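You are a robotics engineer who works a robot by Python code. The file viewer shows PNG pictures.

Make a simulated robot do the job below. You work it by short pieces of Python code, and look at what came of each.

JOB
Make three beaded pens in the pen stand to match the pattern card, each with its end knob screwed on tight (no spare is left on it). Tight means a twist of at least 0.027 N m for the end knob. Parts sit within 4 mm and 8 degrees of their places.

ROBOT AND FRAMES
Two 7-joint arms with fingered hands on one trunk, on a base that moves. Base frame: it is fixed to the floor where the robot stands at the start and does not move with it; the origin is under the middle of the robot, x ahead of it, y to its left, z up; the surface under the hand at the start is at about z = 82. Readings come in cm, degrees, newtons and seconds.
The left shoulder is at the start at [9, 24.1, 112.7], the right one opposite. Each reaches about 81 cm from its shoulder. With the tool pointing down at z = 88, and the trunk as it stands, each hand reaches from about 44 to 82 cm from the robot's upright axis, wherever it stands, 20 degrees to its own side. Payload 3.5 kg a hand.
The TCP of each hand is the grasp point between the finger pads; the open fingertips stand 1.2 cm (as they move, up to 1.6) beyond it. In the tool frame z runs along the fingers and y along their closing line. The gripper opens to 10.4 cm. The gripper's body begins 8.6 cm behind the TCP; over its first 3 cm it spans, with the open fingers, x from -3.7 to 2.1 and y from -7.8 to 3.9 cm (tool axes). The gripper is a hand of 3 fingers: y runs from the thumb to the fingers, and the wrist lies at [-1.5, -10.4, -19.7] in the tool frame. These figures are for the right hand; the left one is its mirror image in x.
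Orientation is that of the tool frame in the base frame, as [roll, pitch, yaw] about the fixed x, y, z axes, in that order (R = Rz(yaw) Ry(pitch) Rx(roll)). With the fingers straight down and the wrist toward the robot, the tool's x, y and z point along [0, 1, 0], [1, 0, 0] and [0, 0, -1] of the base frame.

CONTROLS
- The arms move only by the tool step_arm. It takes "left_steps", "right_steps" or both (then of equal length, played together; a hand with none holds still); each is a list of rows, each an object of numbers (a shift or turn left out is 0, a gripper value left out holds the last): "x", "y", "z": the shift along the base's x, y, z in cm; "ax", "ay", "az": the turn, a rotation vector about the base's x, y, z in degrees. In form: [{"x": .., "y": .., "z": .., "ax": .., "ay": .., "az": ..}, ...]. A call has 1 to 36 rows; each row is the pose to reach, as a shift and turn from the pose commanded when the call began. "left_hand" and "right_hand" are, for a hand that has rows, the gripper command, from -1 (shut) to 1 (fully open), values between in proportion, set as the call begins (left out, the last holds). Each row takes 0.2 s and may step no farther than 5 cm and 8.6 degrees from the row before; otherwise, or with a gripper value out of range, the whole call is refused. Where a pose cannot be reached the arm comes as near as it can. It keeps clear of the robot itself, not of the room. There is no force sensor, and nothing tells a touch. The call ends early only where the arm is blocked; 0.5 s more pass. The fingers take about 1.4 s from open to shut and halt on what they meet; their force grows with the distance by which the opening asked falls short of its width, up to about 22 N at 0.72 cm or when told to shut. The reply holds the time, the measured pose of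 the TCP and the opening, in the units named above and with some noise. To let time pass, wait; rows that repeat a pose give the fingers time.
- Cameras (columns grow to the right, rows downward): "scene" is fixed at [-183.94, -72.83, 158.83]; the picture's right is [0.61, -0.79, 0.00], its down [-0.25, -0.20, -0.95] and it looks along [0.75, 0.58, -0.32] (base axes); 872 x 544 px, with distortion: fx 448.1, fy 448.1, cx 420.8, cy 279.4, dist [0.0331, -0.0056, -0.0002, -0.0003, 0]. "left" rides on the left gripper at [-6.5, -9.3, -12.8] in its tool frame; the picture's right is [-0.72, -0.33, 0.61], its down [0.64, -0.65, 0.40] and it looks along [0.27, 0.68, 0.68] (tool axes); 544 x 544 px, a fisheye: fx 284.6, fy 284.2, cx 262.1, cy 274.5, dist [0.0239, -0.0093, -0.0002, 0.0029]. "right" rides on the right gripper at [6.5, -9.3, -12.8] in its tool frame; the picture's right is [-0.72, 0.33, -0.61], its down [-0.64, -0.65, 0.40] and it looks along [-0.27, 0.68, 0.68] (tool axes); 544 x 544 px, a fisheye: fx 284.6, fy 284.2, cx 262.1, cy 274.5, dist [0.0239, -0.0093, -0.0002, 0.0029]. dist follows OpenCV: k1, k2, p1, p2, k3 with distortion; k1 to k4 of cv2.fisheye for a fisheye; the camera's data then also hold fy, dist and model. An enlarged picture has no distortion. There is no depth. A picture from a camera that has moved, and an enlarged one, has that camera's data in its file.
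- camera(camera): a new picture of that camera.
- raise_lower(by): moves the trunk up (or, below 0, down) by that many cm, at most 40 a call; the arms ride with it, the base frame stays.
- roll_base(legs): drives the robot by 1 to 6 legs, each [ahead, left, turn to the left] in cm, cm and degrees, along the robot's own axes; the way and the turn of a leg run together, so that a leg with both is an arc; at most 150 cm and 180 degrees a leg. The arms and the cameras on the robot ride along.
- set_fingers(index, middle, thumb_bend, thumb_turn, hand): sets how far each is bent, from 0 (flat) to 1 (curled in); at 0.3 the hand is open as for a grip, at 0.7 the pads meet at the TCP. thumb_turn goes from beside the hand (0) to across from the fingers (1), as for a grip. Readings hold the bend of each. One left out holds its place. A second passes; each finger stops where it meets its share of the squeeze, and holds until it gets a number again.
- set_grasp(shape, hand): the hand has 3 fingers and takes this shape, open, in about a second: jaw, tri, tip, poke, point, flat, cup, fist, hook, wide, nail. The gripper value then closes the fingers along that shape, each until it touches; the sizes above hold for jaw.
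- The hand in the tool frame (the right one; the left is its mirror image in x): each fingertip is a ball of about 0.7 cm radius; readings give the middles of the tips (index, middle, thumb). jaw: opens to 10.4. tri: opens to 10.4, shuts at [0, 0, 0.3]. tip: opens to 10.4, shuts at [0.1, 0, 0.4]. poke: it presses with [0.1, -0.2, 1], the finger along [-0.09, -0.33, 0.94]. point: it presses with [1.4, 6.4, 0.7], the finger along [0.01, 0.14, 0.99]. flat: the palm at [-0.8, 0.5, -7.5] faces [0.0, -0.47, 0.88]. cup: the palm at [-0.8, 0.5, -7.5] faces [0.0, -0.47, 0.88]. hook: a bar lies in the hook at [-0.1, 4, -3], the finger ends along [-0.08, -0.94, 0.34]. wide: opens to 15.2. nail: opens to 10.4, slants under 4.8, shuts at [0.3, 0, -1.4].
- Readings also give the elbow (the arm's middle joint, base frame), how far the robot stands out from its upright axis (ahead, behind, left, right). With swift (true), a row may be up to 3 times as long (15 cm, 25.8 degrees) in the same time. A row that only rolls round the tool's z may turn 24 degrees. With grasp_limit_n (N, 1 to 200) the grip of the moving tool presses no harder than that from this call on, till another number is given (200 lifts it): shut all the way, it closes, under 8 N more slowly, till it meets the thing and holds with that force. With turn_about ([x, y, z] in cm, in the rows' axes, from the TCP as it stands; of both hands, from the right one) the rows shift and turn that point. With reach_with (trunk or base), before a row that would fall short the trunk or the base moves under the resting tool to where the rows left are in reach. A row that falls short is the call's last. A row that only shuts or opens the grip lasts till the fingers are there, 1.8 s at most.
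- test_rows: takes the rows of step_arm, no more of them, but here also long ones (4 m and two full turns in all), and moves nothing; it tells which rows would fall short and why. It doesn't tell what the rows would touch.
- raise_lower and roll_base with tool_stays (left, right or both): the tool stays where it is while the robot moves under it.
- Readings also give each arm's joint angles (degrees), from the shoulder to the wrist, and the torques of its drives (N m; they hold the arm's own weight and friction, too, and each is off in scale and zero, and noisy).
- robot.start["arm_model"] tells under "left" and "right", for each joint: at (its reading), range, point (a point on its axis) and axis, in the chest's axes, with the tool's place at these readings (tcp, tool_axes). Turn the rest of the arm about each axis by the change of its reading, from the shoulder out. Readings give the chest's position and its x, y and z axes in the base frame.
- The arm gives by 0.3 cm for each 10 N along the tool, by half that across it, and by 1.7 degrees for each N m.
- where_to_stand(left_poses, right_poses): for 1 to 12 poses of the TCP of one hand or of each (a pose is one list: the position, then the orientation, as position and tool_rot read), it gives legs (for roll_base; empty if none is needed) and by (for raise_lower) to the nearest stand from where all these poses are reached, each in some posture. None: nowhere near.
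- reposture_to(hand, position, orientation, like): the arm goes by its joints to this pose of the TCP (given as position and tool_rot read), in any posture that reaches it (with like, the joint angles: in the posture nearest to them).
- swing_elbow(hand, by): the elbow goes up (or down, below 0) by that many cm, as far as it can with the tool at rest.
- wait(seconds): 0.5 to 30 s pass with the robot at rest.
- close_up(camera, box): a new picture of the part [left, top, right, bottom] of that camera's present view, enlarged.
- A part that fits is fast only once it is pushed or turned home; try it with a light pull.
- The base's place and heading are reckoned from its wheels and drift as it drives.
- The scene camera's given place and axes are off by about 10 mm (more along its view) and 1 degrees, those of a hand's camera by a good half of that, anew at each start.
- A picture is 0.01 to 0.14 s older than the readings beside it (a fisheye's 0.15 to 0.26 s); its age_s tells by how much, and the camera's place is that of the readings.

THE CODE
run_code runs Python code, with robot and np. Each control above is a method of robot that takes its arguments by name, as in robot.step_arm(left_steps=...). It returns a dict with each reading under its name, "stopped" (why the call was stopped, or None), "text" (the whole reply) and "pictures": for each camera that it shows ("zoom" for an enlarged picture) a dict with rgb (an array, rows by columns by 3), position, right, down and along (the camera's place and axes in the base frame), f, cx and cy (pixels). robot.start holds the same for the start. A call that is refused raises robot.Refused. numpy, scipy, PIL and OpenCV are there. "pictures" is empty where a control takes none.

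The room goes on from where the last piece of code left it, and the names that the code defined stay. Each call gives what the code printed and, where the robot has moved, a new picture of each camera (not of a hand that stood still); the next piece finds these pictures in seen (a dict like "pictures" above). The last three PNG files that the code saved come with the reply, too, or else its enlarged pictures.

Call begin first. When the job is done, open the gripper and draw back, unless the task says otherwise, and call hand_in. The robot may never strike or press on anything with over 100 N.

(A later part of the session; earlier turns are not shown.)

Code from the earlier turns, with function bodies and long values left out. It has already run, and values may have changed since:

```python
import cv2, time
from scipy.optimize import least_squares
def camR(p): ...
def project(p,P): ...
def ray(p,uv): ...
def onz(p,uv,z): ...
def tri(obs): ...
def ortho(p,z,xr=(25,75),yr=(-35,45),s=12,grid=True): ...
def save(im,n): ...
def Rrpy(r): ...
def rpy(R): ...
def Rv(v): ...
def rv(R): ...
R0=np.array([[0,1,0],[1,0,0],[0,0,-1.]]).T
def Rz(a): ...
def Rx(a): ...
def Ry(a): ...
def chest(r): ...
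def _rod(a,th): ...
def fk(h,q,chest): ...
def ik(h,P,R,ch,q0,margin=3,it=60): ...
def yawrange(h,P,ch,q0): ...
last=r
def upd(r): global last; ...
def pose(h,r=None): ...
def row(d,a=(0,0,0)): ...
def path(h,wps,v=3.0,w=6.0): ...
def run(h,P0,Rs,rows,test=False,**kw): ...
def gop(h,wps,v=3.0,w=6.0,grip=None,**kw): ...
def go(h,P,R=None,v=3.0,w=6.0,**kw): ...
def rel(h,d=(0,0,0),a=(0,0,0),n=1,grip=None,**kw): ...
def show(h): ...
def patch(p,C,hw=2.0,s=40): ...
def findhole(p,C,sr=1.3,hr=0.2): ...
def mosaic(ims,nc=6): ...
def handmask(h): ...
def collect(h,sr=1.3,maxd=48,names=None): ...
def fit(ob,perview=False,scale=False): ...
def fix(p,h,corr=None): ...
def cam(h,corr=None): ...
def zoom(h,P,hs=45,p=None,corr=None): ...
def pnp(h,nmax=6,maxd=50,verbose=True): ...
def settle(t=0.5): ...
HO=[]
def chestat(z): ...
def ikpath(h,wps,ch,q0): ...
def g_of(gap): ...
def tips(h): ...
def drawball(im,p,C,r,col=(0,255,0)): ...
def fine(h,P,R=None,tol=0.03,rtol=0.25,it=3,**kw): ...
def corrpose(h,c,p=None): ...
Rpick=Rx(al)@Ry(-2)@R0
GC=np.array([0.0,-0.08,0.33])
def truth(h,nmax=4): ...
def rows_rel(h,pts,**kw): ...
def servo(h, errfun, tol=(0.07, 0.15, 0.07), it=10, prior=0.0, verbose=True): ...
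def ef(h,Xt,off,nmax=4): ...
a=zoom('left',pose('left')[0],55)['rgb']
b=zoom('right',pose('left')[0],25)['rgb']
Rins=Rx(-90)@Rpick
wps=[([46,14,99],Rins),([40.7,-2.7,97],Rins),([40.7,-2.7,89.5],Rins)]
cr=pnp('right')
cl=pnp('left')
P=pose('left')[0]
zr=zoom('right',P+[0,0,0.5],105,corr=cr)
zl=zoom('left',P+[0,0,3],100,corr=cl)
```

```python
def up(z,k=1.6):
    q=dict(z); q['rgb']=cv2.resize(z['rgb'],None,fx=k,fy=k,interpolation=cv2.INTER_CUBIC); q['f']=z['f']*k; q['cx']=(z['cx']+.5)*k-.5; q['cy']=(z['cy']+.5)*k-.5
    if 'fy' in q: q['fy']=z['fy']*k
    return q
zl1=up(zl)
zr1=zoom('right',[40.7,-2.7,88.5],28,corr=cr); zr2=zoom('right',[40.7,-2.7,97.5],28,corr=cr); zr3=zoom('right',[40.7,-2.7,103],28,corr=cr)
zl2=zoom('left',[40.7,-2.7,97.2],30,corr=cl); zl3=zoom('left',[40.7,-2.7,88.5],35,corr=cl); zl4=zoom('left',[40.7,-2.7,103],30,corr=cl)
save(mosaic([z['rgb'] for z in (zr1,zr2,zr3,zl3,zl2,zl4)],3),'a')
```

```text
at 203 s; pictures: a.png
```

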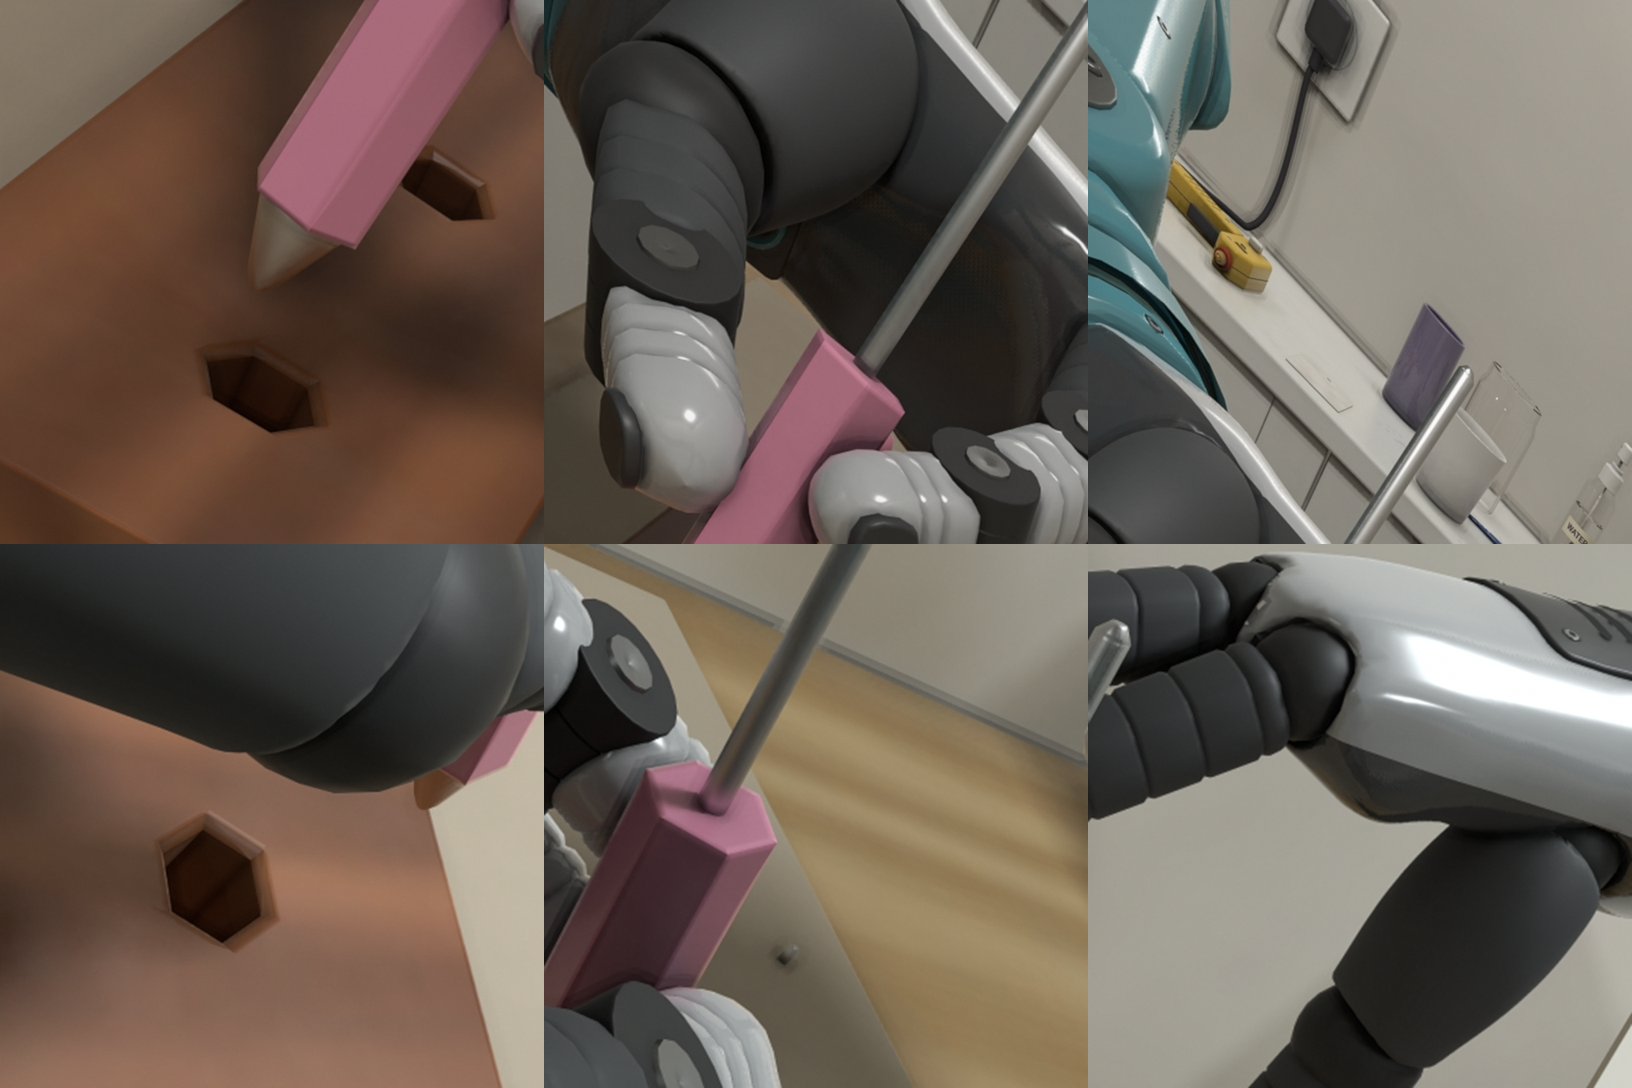

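```python
T,e=tri([(zr1,(258,288)),(zl3,(421,807-544))]); print('tip',T,e)
U,e=tri([(zr3,(1466-1088,368)),(zl4,(30,623-544))]); print('top',U,e)
Bs,e=tri([(zr2,(868-544,368)),(zl2,(714-544,805-544))]); print('base',Bs,e)
print('hole L',np.mean([onz(zl3,(u,v-544),86.87) for u,v in [(208,813),(264,848),(279,918),(234,951),(168,913),(157,845)]],0))
print('hole R',np.mean([onz(zr1,(u,v),86.87) for u,v in [(195,347),(253,339),(319,376),(328,425),(272,432),(208,397)]],0))
ax=(U-T)/np.linalg.norm(U-T); print(ax,np.linalg.norm(U-T))
hv=np.array([onz(zl2,(u-544,v-544),Bs[2]) for u,v in [(647,771),(700,761),(757,793),(776,841),(727,856),(662,823)]]); d=hv-hv.mean(0)
print(hv.mean(0),np.linalg.norm(d,axis=1),np.degrees(np.arctan2(d[:,1],d[:,0])))
```

```text
tip [40.4  -3.96 89.22] [np.float64(0.06284753567871383), np.float64(0.06284753567870612)]
top [ 41.5   -0.27 103.06] [np.float64(0.021490161572665492), np.float64(0.021490161572667508)]
base [41.04 -1.98 96.81] [np.float64(0.06447058609341509), np.float64(0.06447058609342013)]
hole L [40.71 -2.82 86.87]
hole R [40.7  -2.62 86.87]
[0.08 0.26 0.96] 14.366119872165704
[40.9  -1.9  96.81] [0.72 0.62 0.91 0.73 0.62 0.94] [  76.33  -13.54  -60.55 -102.54  167.85  119.49]
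at 203 s; pictures: none, as the robot has not moved
```

```python
def hexv(a,z): return np.array([0.635*np.cos(np.radians(a)),0.635*np.sin(np.radians(a)),z])
PT=np.array([0,0,-7.8]); PU=np.array([0,0,6.57]); PB=np.zeros(3)
def fitpen(obs,X0,Rm=np.eye(3)):
    def res(x):
        R=Rv(x[3:6])@Rm; out=[]
        for p,uv,m in obs:
            X=x[:3]+R@m-p['position']-(x[6:9] if p['h']=='left' else 0); out.append(np.cross(X,ray(p,uv))/0.02)
        return np.r_[np.concatenate(out),x[6:9]/0.12]
    s=least_squares(res,np.r_[X0,np.zeros(6)],loss='soft_l1')
    print('res',(np.linalg.norm(s.fun[:-3].reshape(-1,3),axis=1)*0.02).round(2),'leftshift',s.x[6:9])
    return s.x[:3],Rv(s.x[3:6])@Rm,s.x[6:9]
obs=[(zr1,(258,288),PT),(zl3,(421,263),PT),(zr3,(378,368),PU),(zl4,(30,79),PU),(zr2,(324,368),PB),(zl2,(170,261),PB)]
obs+=[(zl2,(u-544,v-544),hexv(a,0)) for (u,v),a in zip([(647,771),(700,761),(757,793),(776,841),(727,856),(662,823)],(60,0,-60,-120,180,120))]
obs+=[(zr1,uv,hexv(a,-6.6)) for uv,a in zip([(260,167),(259,189),(306,229),(356,248)],(180,-120,-60,0))]
Xp,Rp,sh=fitpen(obs,Bs); print(Xp,rv(Rp))
Pc,Rc=corrpose('left',cl); Pc=Pc+sh
Xin=Rc.T@(Xp-Pc); Rin=Rc.T@Rp; print('in hand',Xin,Rin[:,2], 'axis at grip',Xin-Rin[:,2]*Xin[0]/Rin[0,2],last['left_fingertips'])
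```

```text
res [0.02 0.05 0.04 0.02 0.09 0.03 0.01 0.03 0.04 0.03 0.   0.04 0.01 0.01 0.03 0.  ] leftshift [ 0.09  0.07 -0.06]
[41.02 -1.85 96.72] [-15.57   2.8  -12.09]
in hand [-1.75  0.48 -0.67] [-0.91  0.09 -0.39] axis at grip [0.   0.31 0.08] [[-0.76, 1.19, 0.3], [0.92, 1.3, 0.42], [-0.1, -1.02, 0.19]]
at 203 s; pictures: none, as the robot has not moved
```

```python
HTOP=86.92
def penpose_target(hole,ztip,Xin,Rin):
    Rt=Rin.T; Xt=np.array([hole[0],hole[1],ztip+7.8]); return Xt-Rt@Xin,Rt
def drawpen(z,X,R,col=(0,255,0)):
    im=z['rgb'].copy()
    def ln(a,b):
        uv=project(z,np.array([X+R@a,X+R@b]))
        if np.abs(uv).max()<5000: cv2.line(im,tuple((uv[0]*16).astype(int).tolist()),tuple((uv[1]*16).astype(int).tolist()),col,1,cv2.LINE_AA,4)
    for a in range(0,360,60):
        ln(hexv(a,0),hexv(a+60,0)); ln(hexv(a,-6.6),hexv(a+60,-6.6))
    ln(PT,PT+[0,0,1.2]); ln(PB,PU)
    return im
Pt,Rt=penpose_target(HO[2],HTOP+1.2,Xin,Rin); print(Pt,rpy(Rt))
go('left',Pt,Rt,v=1,w=3); settle(); show('left'); print(last['left_fingertips'])
cr=pnp('right'); P,R=pose('left'); X=P+R@Xin; Rw=R@Rin
def penviews(X,Rw,cl=None):
    zs=[zoom('right',X+Rw@m,28,corr=cr) for m in (PT+[0,0,0.3],PB,PU-[0,0,1])]+[zoom('left',X+Rw@m,32,corr=cl) for m in (PT,PB,PU-[0,0,0.5])]
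    save(mosaic([drawpen(z,X,Rw) for z in zs],3),'a'); return zs
zs=penviews(X,Rw)
```

```text
[40.41 -2.71 94.01] [166.91  66.14  91.37]
left [40.57, -2.76, 94.06] [167.1, 66.1, 91.5] gap 1.12 q [49.7, 38.3, -93.7, 123.8, 146.4, 52.9, -23.5] chest [3.91, 0.07, 123.14] t 205.1
[[-0.76, 1.19, 0.3], [0.92, 1.3, 0.42], [-0.1, -1.02, 0.19]]
pnp right ['pi3', 'te2', 'ye1', 'br1', 'pu2'] [-0.08  0.02 -0.1   0.   -0.11 -0.05] maxres 0.001
at 205 s; pictures: scene, left, a.png
```

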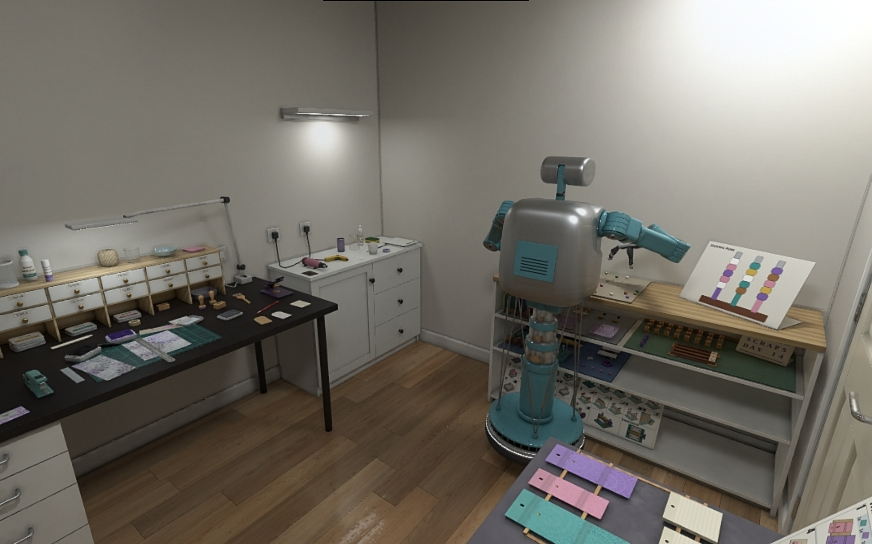

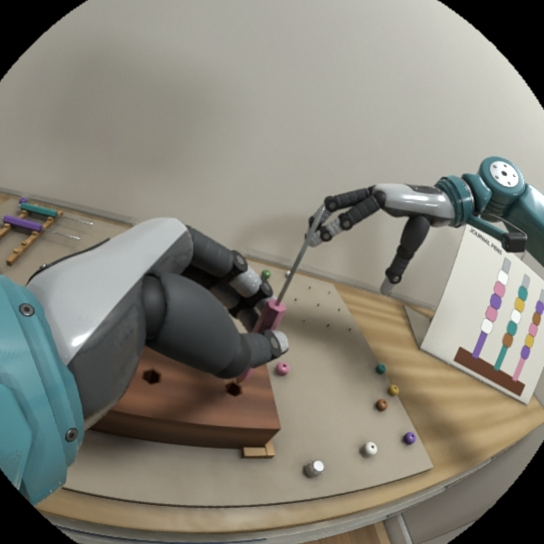

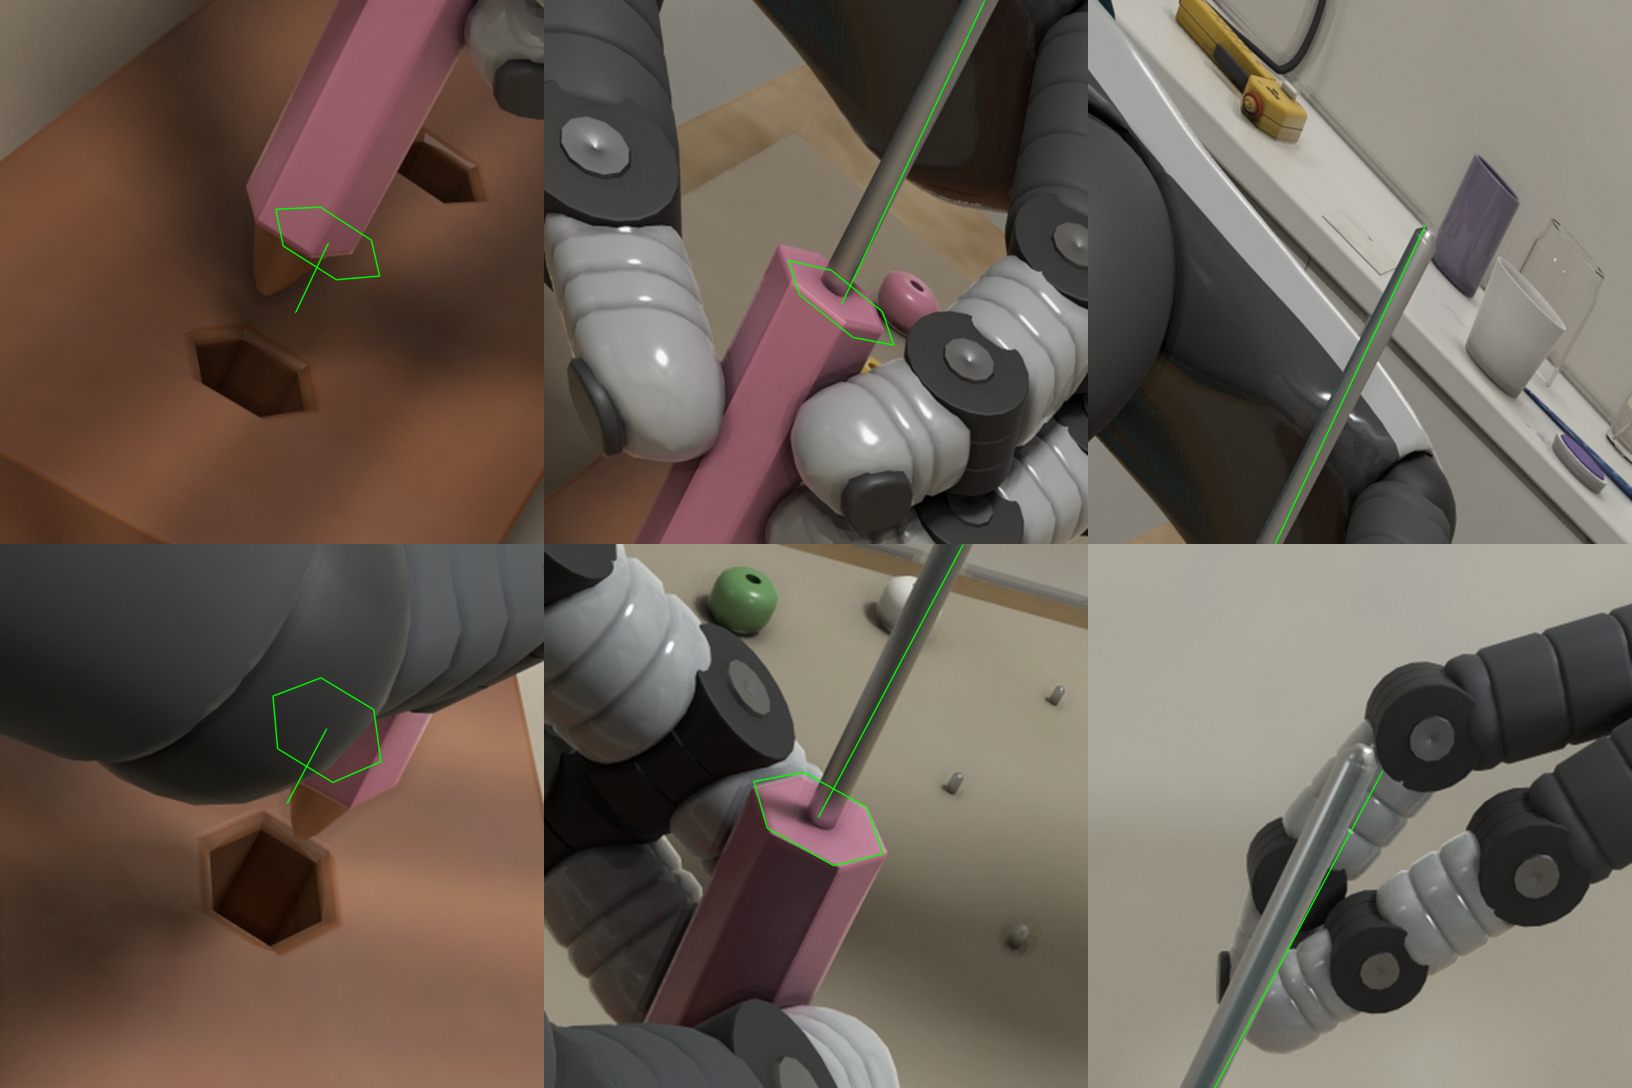

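```python
def mos(zs,u,v,nc=3): 
    k=int(v//544)*nc+int(u//544); return zs[k],(u%544,v%544)
def fitpen(zs,pts,X0,Rm=np.eye(3),hole=None):
    obs=[mos(zs,*uv)+(m,) for uv,m in pts]
    def res(x):
        R=Rv(x[3:6])@Rm; out=[]
        for p,uv,m in obs:
            X=x[:3]+R@m-p['position']-(x[6:9] if p['h']=='left' else 0); out.append(np.cross(X,ray(p,uv))/0.02)
        if hole is not None:
            p,uv=mos(zs,*hole[0]); out.append(np.cross(hole[1]-p['position']-x[6:9],ray(p,uv))/0.02)
        return np.r_[np.concatenate(out),x[6:9]/0.15]
    s=least_squares(res,np.r_[X0,np.zeros(6)],loss='soft_l1')
    print('res',(np.linalg.norm(s.fun[:-3].reshape(-1,3),axis=1)*0.02).round(2),'leftshift',s.x[6:9])
    R=Rv(s.x[3:6])@Rm; print('pen top',s.x[:3],'rot',rv(R),'tip',s.x[:3]+R@PT)
    return s.x[:3],R,s.x[6:9]
pts=[((262,293),PT),((836,289),PB),((1424,229),PU),((298,836),PT),((822,820),PB),((1364,747),PU)]
pts+=[(uv,hexv(a,-6.6)) for uv,a in zip([(247,186),(258,221),(311,256),(354,252)],(180,-120,-60,0))]
pts+=[(uv,hexv(a,0)) for uv,a in zip([(754,784),(806,771),(866,803),(887,852),(838,866),(771,834)],(60,0,-60,-120,180,120))]
hc=np.mean([(199,848),(262,809),(330,851),(341,921),(279,955),(203,907)],0)
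Xp,Rp,sh=fitpen(zs,pts,X,hole=(hc,np.r_[HO[2][:2],86.97]))
P,R=pose('left'); Xin=R.T@(Xp-P-sh); Rin=R.T@Rp; print('in hand',Xin,Rin[:,2], 'axis at grip',Xin-Rin[:,2]*Xin[0]/Rin[0,2])
def align_rows(Xp,Rp,hole,ztips,extra=np.eye(3),hand='left',sh=0):
    P=pose(hand)[0]+sh; dR=extra@Rp.T; tip=Xp+Rp@PT; rows=[]
    for z in ztips:
        tt=np.array([hole[0],hole[1],z]); rows.append(row(tt-dR@(tip-P)-P,rv(dR)))
    return rows
print(align_rows(Xp,Rp,HO[2],[87.8,87.2,86.6,86.1],sh=sh))
```

```text
res [0.07 0.03 0.08 0.03 0.02 0.03 0.01 0.02 0.01 0.02 0.02 0.05 0.03 0.01 0.01 0.02 0.01] leftshift [ 0.05  0.18 -0.19]
pen top [40.71 -2.48 95.92] rot [-0.99  1.81  2.51] tip [40.46 -2.62 88.13]
in hand [-1.84  0.29 -0.87] [-0.91  0.12 -0.4 ] axis at grip [ 0.    0.04 -0.06]
[{'x': 0.07874390381937246, 'y': -0.1930534894313789, 'z': -0.3264560160454977, 'ax': 0.9909008259205433, 'ay': -1.8113878810235537, 'az': -2.512952099720541}, {'x': 0.07874390381937246, 'y': -0.1930534894313789, 'z': -0.926456016045492, 'ax': 0.9909008259205433, 'ay': -1.8113878810235537, 'az': -2.512952099720541}, {'x': 0.07874390381937246, 'y': -0.1930534894313789, 'z': -1.5264560160455005, 'ax': 0.9909008259205433, 'ay': -1.8113878810235537, 'az': -2.512952099720541}, {'x': 0.07874390381937246, 'y': -0.1930534894313789, 'z': -2.0264560160455005, 'ax': 0.9909008259205433, 'ay': -1.8113878810235537, 'az': -2.512952099720541}]
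at 205 s; pictures: none, as the robot has not moved
```

```python
upd(robot.step_arm(left_steps=align_rows(Xp,Rp,HO[2],[87.9,87.4,86.9,86.4,86.0],sh=sh))); show('left')
P,R=pose('left'); zs=penviews(P+R@Xin,R@Rin)
```

```text
left [40.65, -2.83, 91.79] [162.7, 65.3, 84.8] gap 1.12 q [47.9, 38.0, -94.1, 118.8, 140.4, 47.4, -20.9] chest [3.91, 0.07, 123.14] t 206.6
at 207 s; pictures: scene, left, a.png
```

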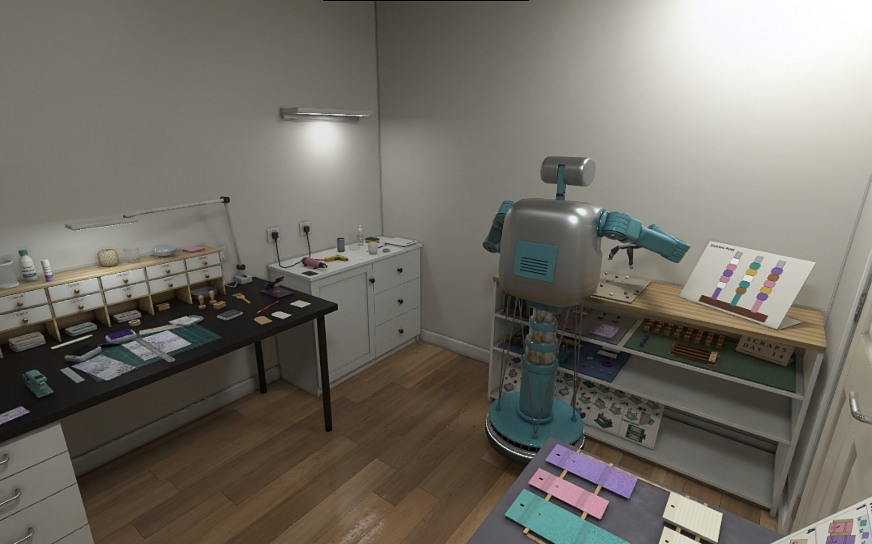

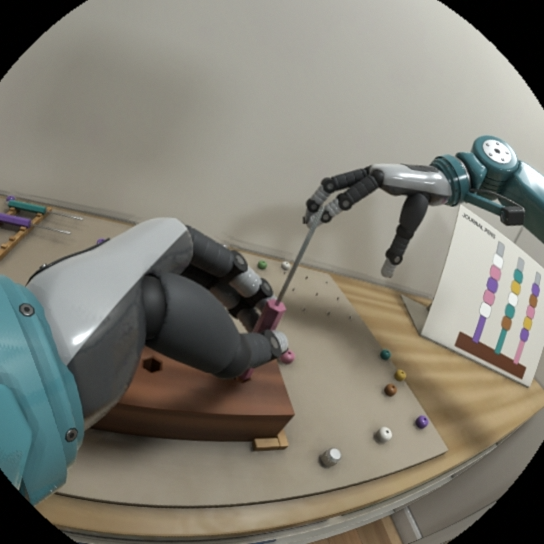

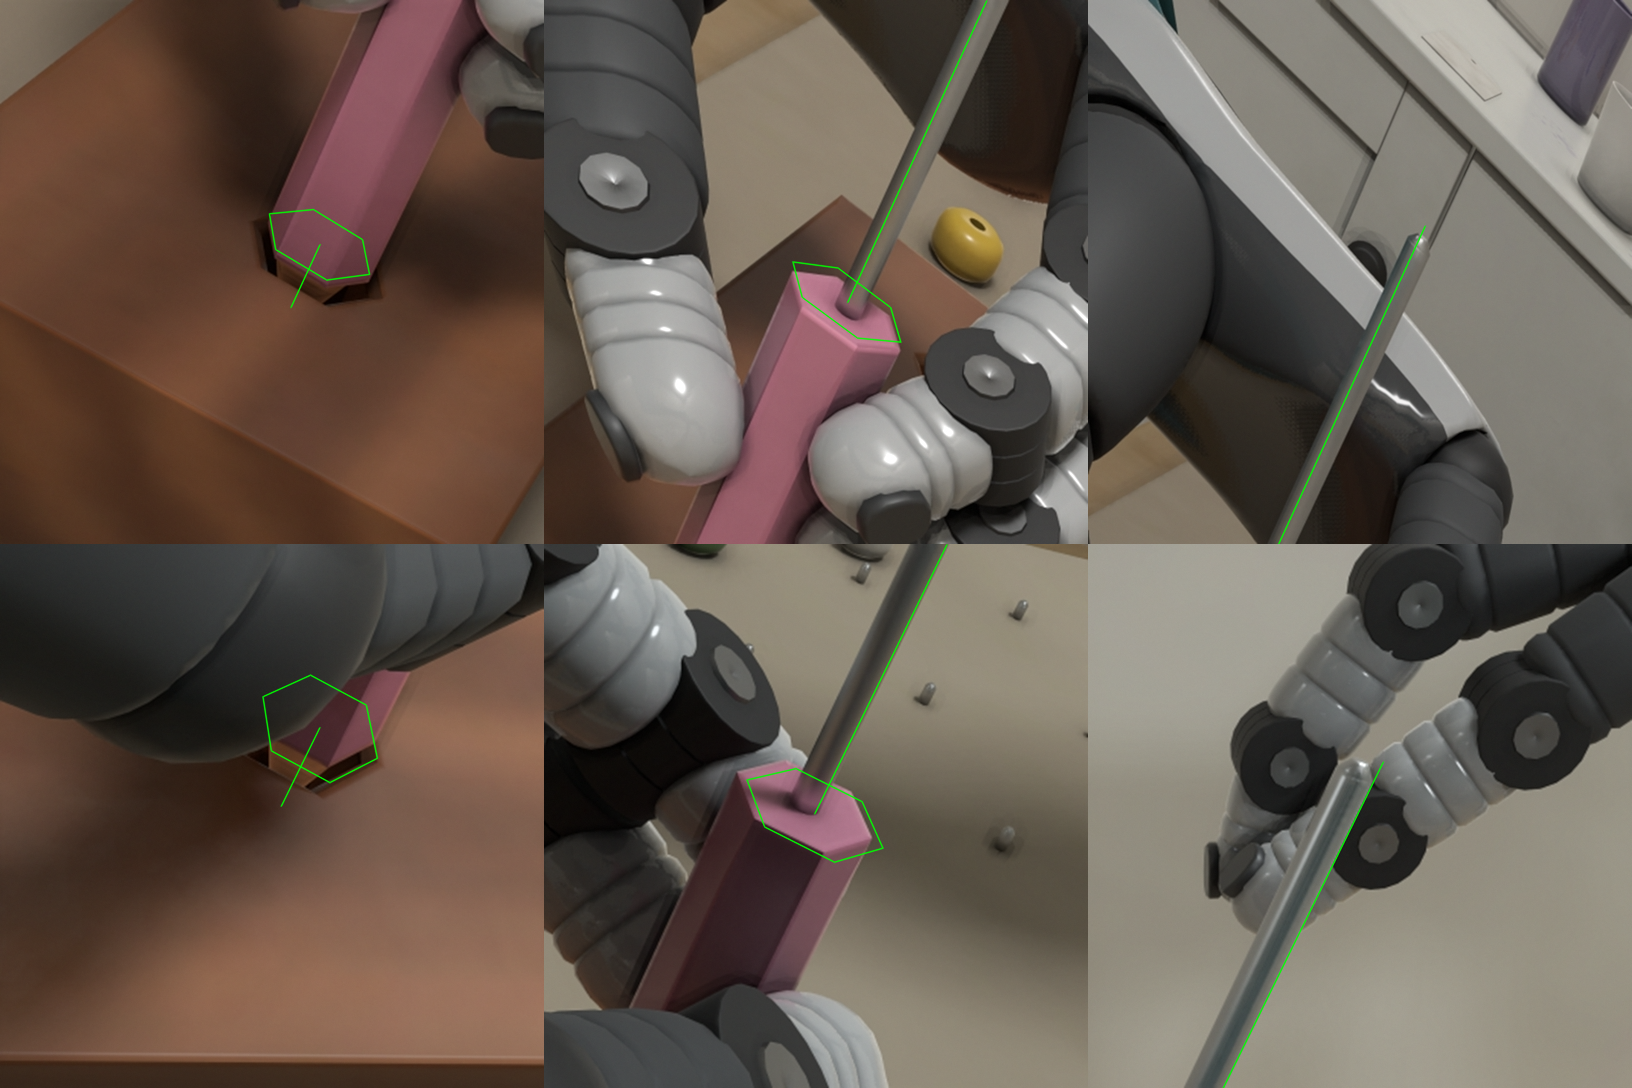

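```python
rel('left',[0,0,-1.0],n=4); show('left')
P,R=pose('left'); a=zoom('right',[40.7,-2.7,89.5],35,corr=cr); a=drawpen(a,P+R@Xin,R@Rin)
save(a,'a')
```

```text
left [40.63, -2.87, 90.78] [162.7, 65.3, 84.8] gap 1.08 q [46.7, 37.7, -94.0, 117.1, 138.4, 46.5, -19.6] chest [3.92, 0.07, 123.14] t 207.7
at 208 s; pictures: scene, left, a.png
```

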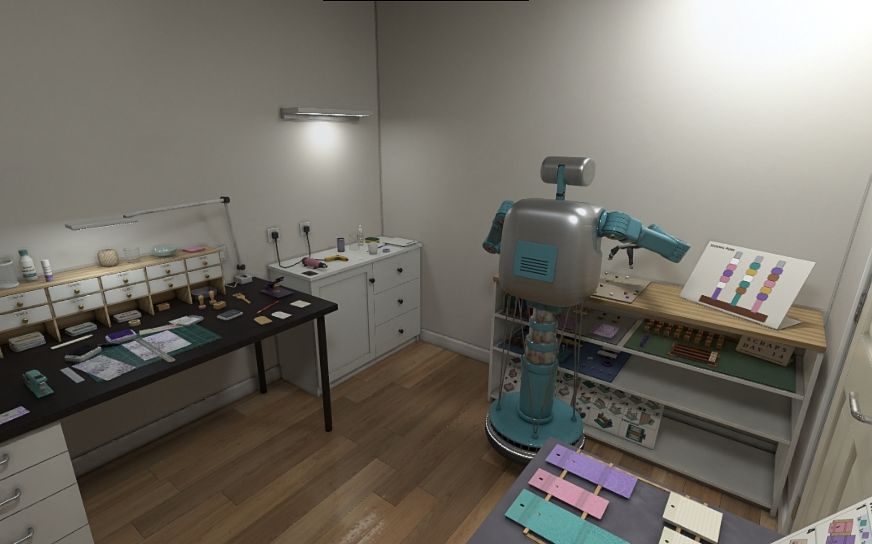

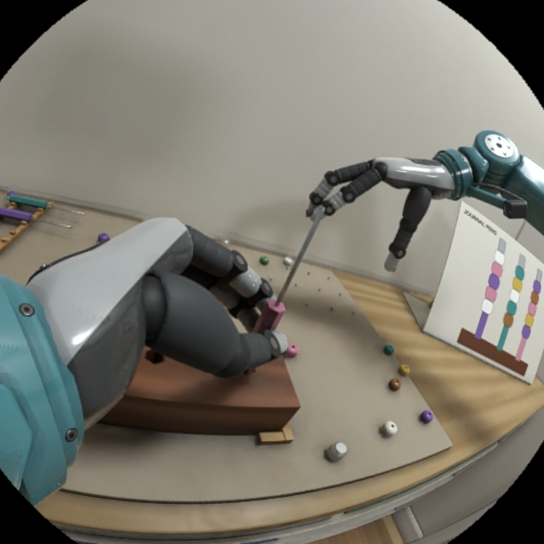

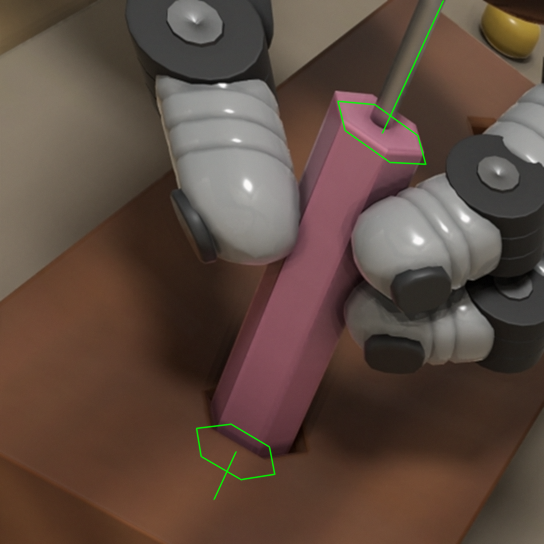

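```python
rel('left',[0,0,-1.4],n=5); show('left')
P,R=pose('left'); a=zoom('right',[40.7,-2.7,89.5],35,corr=cr); a=drawpen(a,P+R@Xin,R@Rin)
rel('left',grip=g_of(2.4)); settle()
b=zoom('right',[40.7,-2.7,89.5],35,corr=cr)
save(mosaic([a,drawpen(b,P+R@Xin,R@Rin)]),'a')
```

```text
left [40.54, -3.0, 89.39] [162.7, 65.3, 84.8] gap 1.08 q [45.1, 37.0, -93.8, 114.3, 135.5, 45.2, -17.5] chest [3.91, 0.07, 123.14] t 209.0
at 211 s; pictures: scene, left, a.png
```

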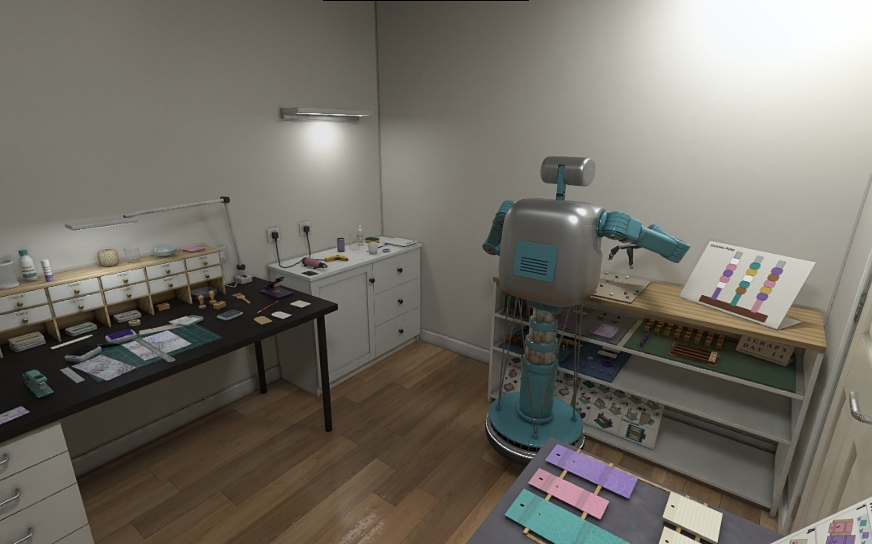

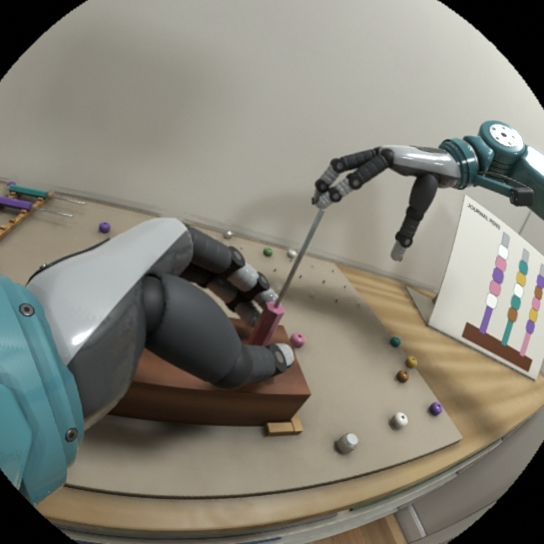

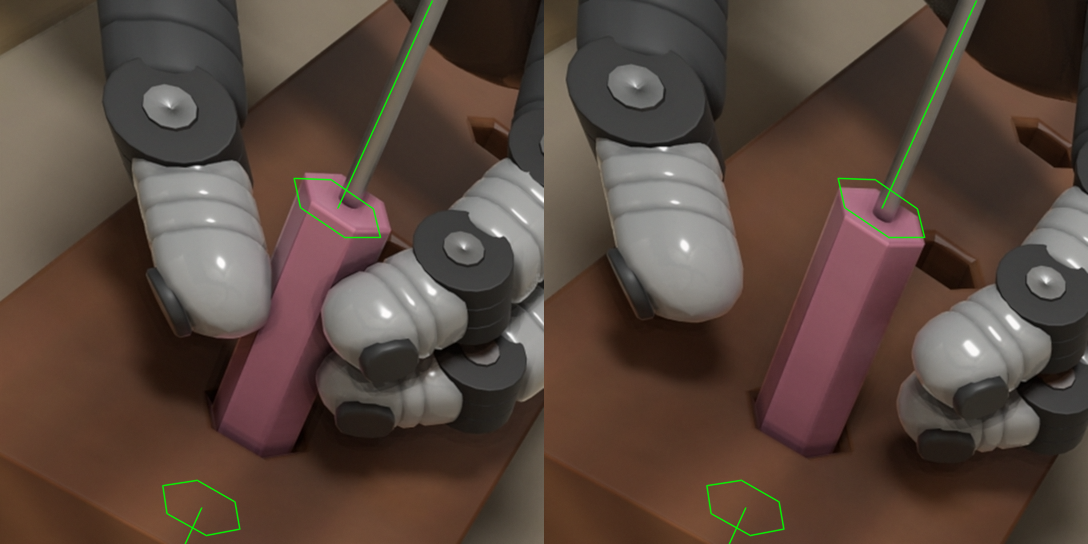

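```python
P,R=pose('left')
gop('left',[(P-R[:,2]*4,R,1.0),(P+[2,14,9],R,2.5),([55,24,98],Rpick)]); show('left')
Xg=np.array([66.67,26.2,84.12]); Rg=Rpick
print(gop('left',[(Xg-Rg@GC+[0,0,2.5],Rg),(Xg-Rg@GC,Rg)],test=True))
go('left',Xg-Rg@GC+[0,0,2.5],Rg,v=2,grip=g_of(2.6)); settle(); show('left'); cl=pnp('left')
save(ortho(zoom('left',[66.7,25,84],75,corr=cl),84.09,(60,72),(16,34),50),'a')
```

```text
left [46.35, 15.11, 98.17] [169.9, 42.9, 89.8] gap 2.35 q [117.8, 56.1, -146.3, 129.1, 164.3, 33.7, -15.9] chest [3.98, -0.01, 123.09] t 214.5
left hand would fall short: row 1, 2, 3, 4, 5, 6, 7, 8, 9, 10 (row 1: joint 3, 5 at its end (1 is at the shoulder); short by 1.8 cm and 4.0 degrees; another posture of the arm reaches the last pose; with reach_with the robot looks for a place from which the rows are in reach)
left fingertips at the last pose, as now bent (base frame): [[68.8, 25.5, 84.0], [68.8, 27.1, 84.2], [65.0, 26.3, 84.1]]
left [47.33, 15.48, 97.47] [170.0, 41.4, 89.4] gap 2.55 q [117.3, 55.3, -146.4, 127.0, 163.9, 32.5, -16.3] chest [3.92, -0.01, 123.1] t 215.7
pnp left ['wh1', 'ye1', 'pu2', 'te2', 'pi3'] [-0.05  0.16 -0.    0.04  0.11 -0.06] maxres 0.003
at 216 s; pictures: scene, left, a.png
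```

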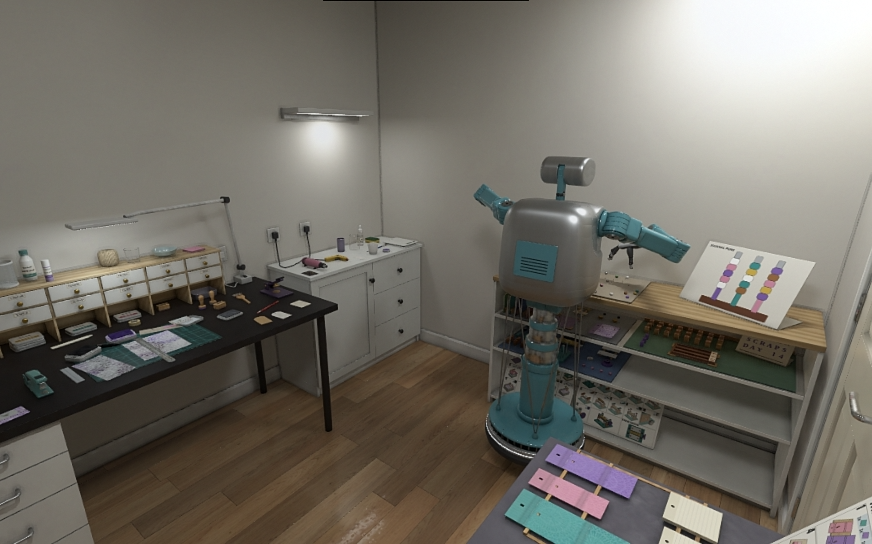

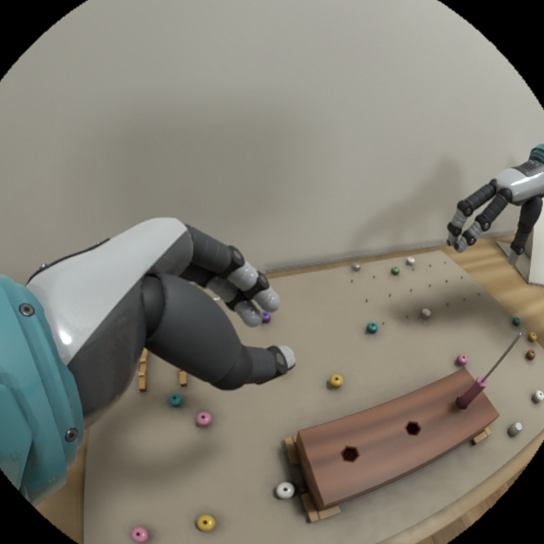

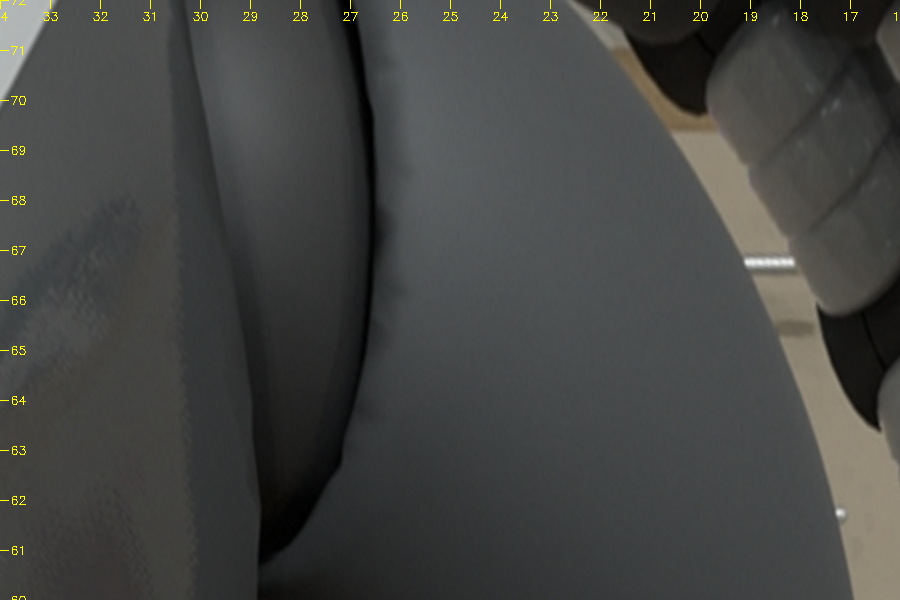

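```python
class Short(Exception): pass
def run(h,P0,Rs,rows,test=False,**kw):
    r=None
    for k in range(0,len(rows),36):
        ch_=rows[k:k+36]; rr=[row(P-P0,rv(R@Rs.T)) for P,R in ch_]
        if test: return robot.test_rows(**{h+'_steps':rr})['text']
        r=upd(robot.step_arm(**{h+'_steps':rr},**kw))
        P0,Rs=ch_[-1]; P,R=pose(h)
        if r['stopped'] or np.linalg.norm(P-P0)>1.0 or np.linalg.norm(rv(R@Rs.T))>3: print(r['text']); raise Short()
    return r
print(gop('left',[([47,24,106],None)],test=True))
go('left',[47,24,106],None); show('left')
r=upd(robot.reposture_to(hand='left',position=[50,27,106],orientation=rpy(Rpick).tolist(),like=[70,45,-65,110,35,-90,55])); show('left')
```

```text
left hand would fall short: row 1, 2, 3, 4, 5 (row 1: joint 3, 5 at its end (1 is at the shoulder); short by 1.4 cm and 1.0 degrees; another posture of the arm reaches the last pose; with reach_with the robot looks for a place from which the rows are in reach)
left fingertips at the last pose, as now bent (base frame): [[49.0, 23.4, 106.6], [49.0, 24.8, 105.4], [45.0, 23.7, 105.5]]
clock: 216.3
left_position: [47.35, 16.43, 98.16]
left_tool_rot: [169.4, 41.8, 89.1]
left_finger_gap: 2.55
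left_shape: tri
left_bend: [0.6, 0.6, 0.6, 1.0]
left_fingertips: [[-0.86, 2.03, 0.46], [0.86, 1.97, 0.43], [-0.06, -2.12, 0.31]]
left_joint angles: [119.2, 57.5, -147.3, 127.1, 163.7, 30.4, -16.9]
left_joint torques: [9.04, -2.36, 4.26, 0.71, -0.43, 0.39, 0.07]
left_elbow: [23.09, 48.53, 127.59]
left hand out of reach, approached as far as the arm can: row 1 (row 1: joint 3, 5 at its end (1 is at the shoulder); short by 1.4 cm and 1.0 degrees)
right_position: [53.79, -15.86, 95.16]
right_tool_rot: [169.9, -0.4, 165.5]
right_finger_gap: 10.38
right_shape: jaw
right_bend: [0.3, 0.3, 0.3, 0.97]
right_fingertips: [[0.6, 5.78, 0.27], [-1.12, 5.95, 0.41], [0.02, -5.82, 0.2]]
right_joint angles: [64.6, 42.3, -59.0, 82.3, 100.9, -61.5, -50.3]
right_joint torques: [11.14, 3.66, 7.15, 3.71, 0.8, 0.18, 0.05]
right_elbow: [27.08, -42.7, 111.43]
left joints allow a turn about the tool's z of: [20.0, 0.0]
trunk travel left (down, up): [-32.5, 42.9]
robot x, y, heading: [-0.43, 0.09, 0.2]
stands out: [57.9, 24.0, 56.3, 50.1]
chest position: [3.95, -0.04, 123.1]
chest axes: [[0.9941, 0.0, -0.1084], [0.0, 1.0, 0.0002], [0.1084, -0.0002, 0.9941]]
Traceback (most recent call last):
  File "code45", line 13, in <module>
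    go('left',[47,24,106],None); show('left')
    ~~^^^^^^^^^^^^^^^^^^^^^^^^^
  File "code8", line 34, in go
    def go(h,P,R=None,v=3.0,w=6.0,**kw): return gop(h,[(P,R)],v,w,**kw)
                                                ~~~^^^^^^^^^^^^^^^^^^^^
  File "code8", line 33, in gop
    return run(h,*path(h,wps,v,w),**kw)
  File "code45", line 10, in run
    if r['stopped'] or np.linalg.norm(P-P0)>1.0 or np.linalg.norm(rv(R@Rs.T))>3: print(r['text']); raise Short()
                                                                                                   ^^^^^^^^^^^^^
Short
at 216 s; pictures: scene, left
```

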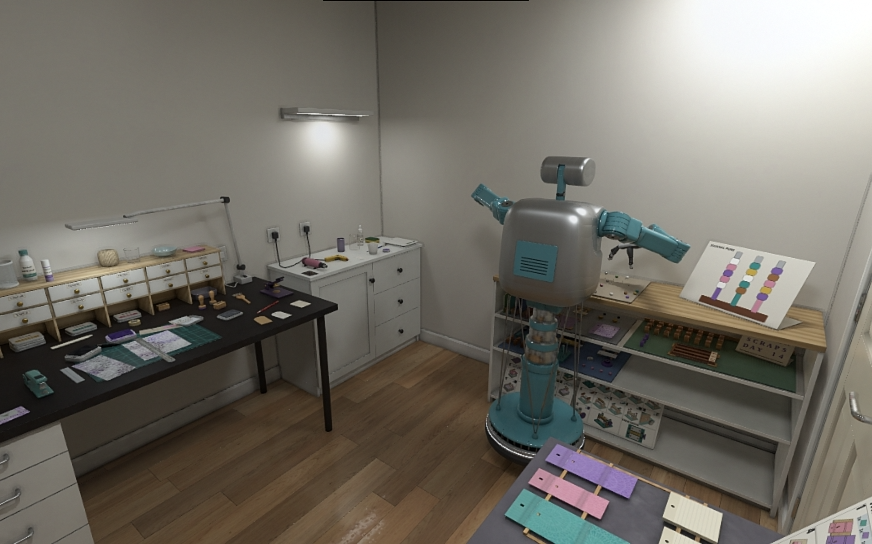

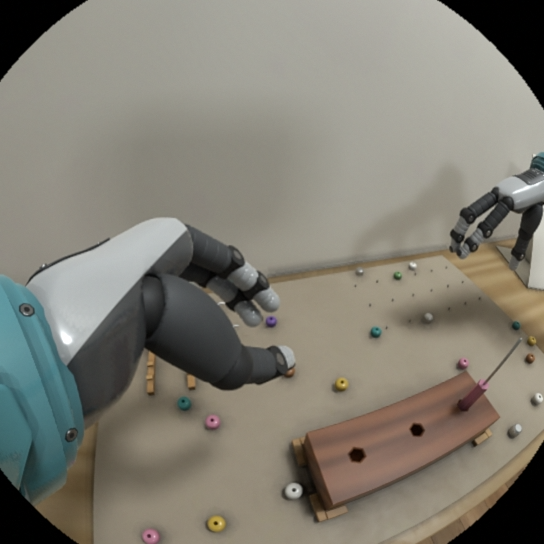

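```python
def jointpath(h,P,R,like):
    ch=chest(last); q1,e=ik(h,np.array(P,float),R,ch,like); q0=np.array(last[h+'_joint angles'])
    T=np.array([fk(h,q0+(q1-q0)*s,ch)[0] for s in np.linspace(0,1,11)]); return q1,e,T
q1,e,T=jointpath('left',[50,27,106],Rpick,[70,45,-65,110,35,-90,55]); print(q1,e); print(T)
if T[:,2].min()>95 and T[:,1].min()>10 and T[:,0].max()<66:
    r=upd(robot.reposture_to(hand='left',position=[50,27,106],orientation=rpy(Rpick).tolist(),like=q1.tolist())); show('left')
```

```text
[ 73.03  56.39 -56.91 122.3   48.92 -92.49  51.9 ] 0.00010707583163076076
[[ 47.41  16.45  98.12]
 [ 44.65  10.46 101.04]
 [ 41.14   6.73 103.01]
 [ 37.97   5.08 103.76]
 [ 36.02   5.13 103.45]
 [ 35.78   6.48 102.51]
 [ 37.3    8.82 101.56]
 [ 40.24  12.03 101.19]
 [ 43.9   16.14 101.79]
 [ 47.44  21.15 103.46]
 [ 50.    27.   106.  ]]
at 216 s; pictures: none, as the robot has not moved
```

```python
q1,e,T=jointpath('left',[54,36,110],Rpick,[70,45,-65,110,35,-90,55]); print(q1,e); print(T)
if T[:,2].min()>97 and np.linalg.norm(T-[40.7,-2.7,97.6],axis=1).min()>12 and T[:,0].max()<66:
    r=upd(robot.reposture_to(hand='left',position=[54,36,110],orientation=rpy(Rpick).tolist(),like=q1.tolist())); show('left')
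    go('left',[58,28,96],Rpick)
    go('left',Xg-Rg@GC+[0,0,2.5],Rg,v=2,grip=g_of(2.6)); settle(); show('left'); cl=pnp('left')
    save(ortho(zoom('left',[66.7,25,84],75,corr=cl),84.09,(60,72),(16,34),50),'a')
```

```text
[ 77.54  62.93 -53.61 107.4   57.62 -84.45  34.22] 0.011523750496443582
[[ 47.41  16.45  98.12]
 [ 46.4   11.64 101.44]
 [ 44.82   8.69 103.87]
 [ 43.48   7.5  105.22]
 [ 43.     7.85 105.61]
 [ 43.71   9.6  105.45]
 [ 45.57  12.63 105.22]
 [ 48.2   16.9  105.39]
 [ 50.97  22.36 106.24]
 [ 53.13  28.84 107.83]
 [ 53.99  35.99 110.  ]]
left [54.02, 36.02, 110.09] [178.0, -8.1, 90.1] gap 2.54 q [76.6, 62.4, -52.5, 107.2, 57.0, -84.9, 33.9] chest [3.87, -0.07, 123.24] t 219.6
left [66.7, 26.58, 87.04] [177.8, -7.7, 90.0] gap 2.54 q [65.6, 29.7, -65.2, 63.6, 34.2, -55.9, 36.4] chest [3.92, -0.05, 123.06] t 223.8
pnp left ['pu2'] [ 0.02 -0.1   0.03 -0.02 -0.01 -0.01] maxres 0.0
at 224 s; pictures: scene, left, a.png
```

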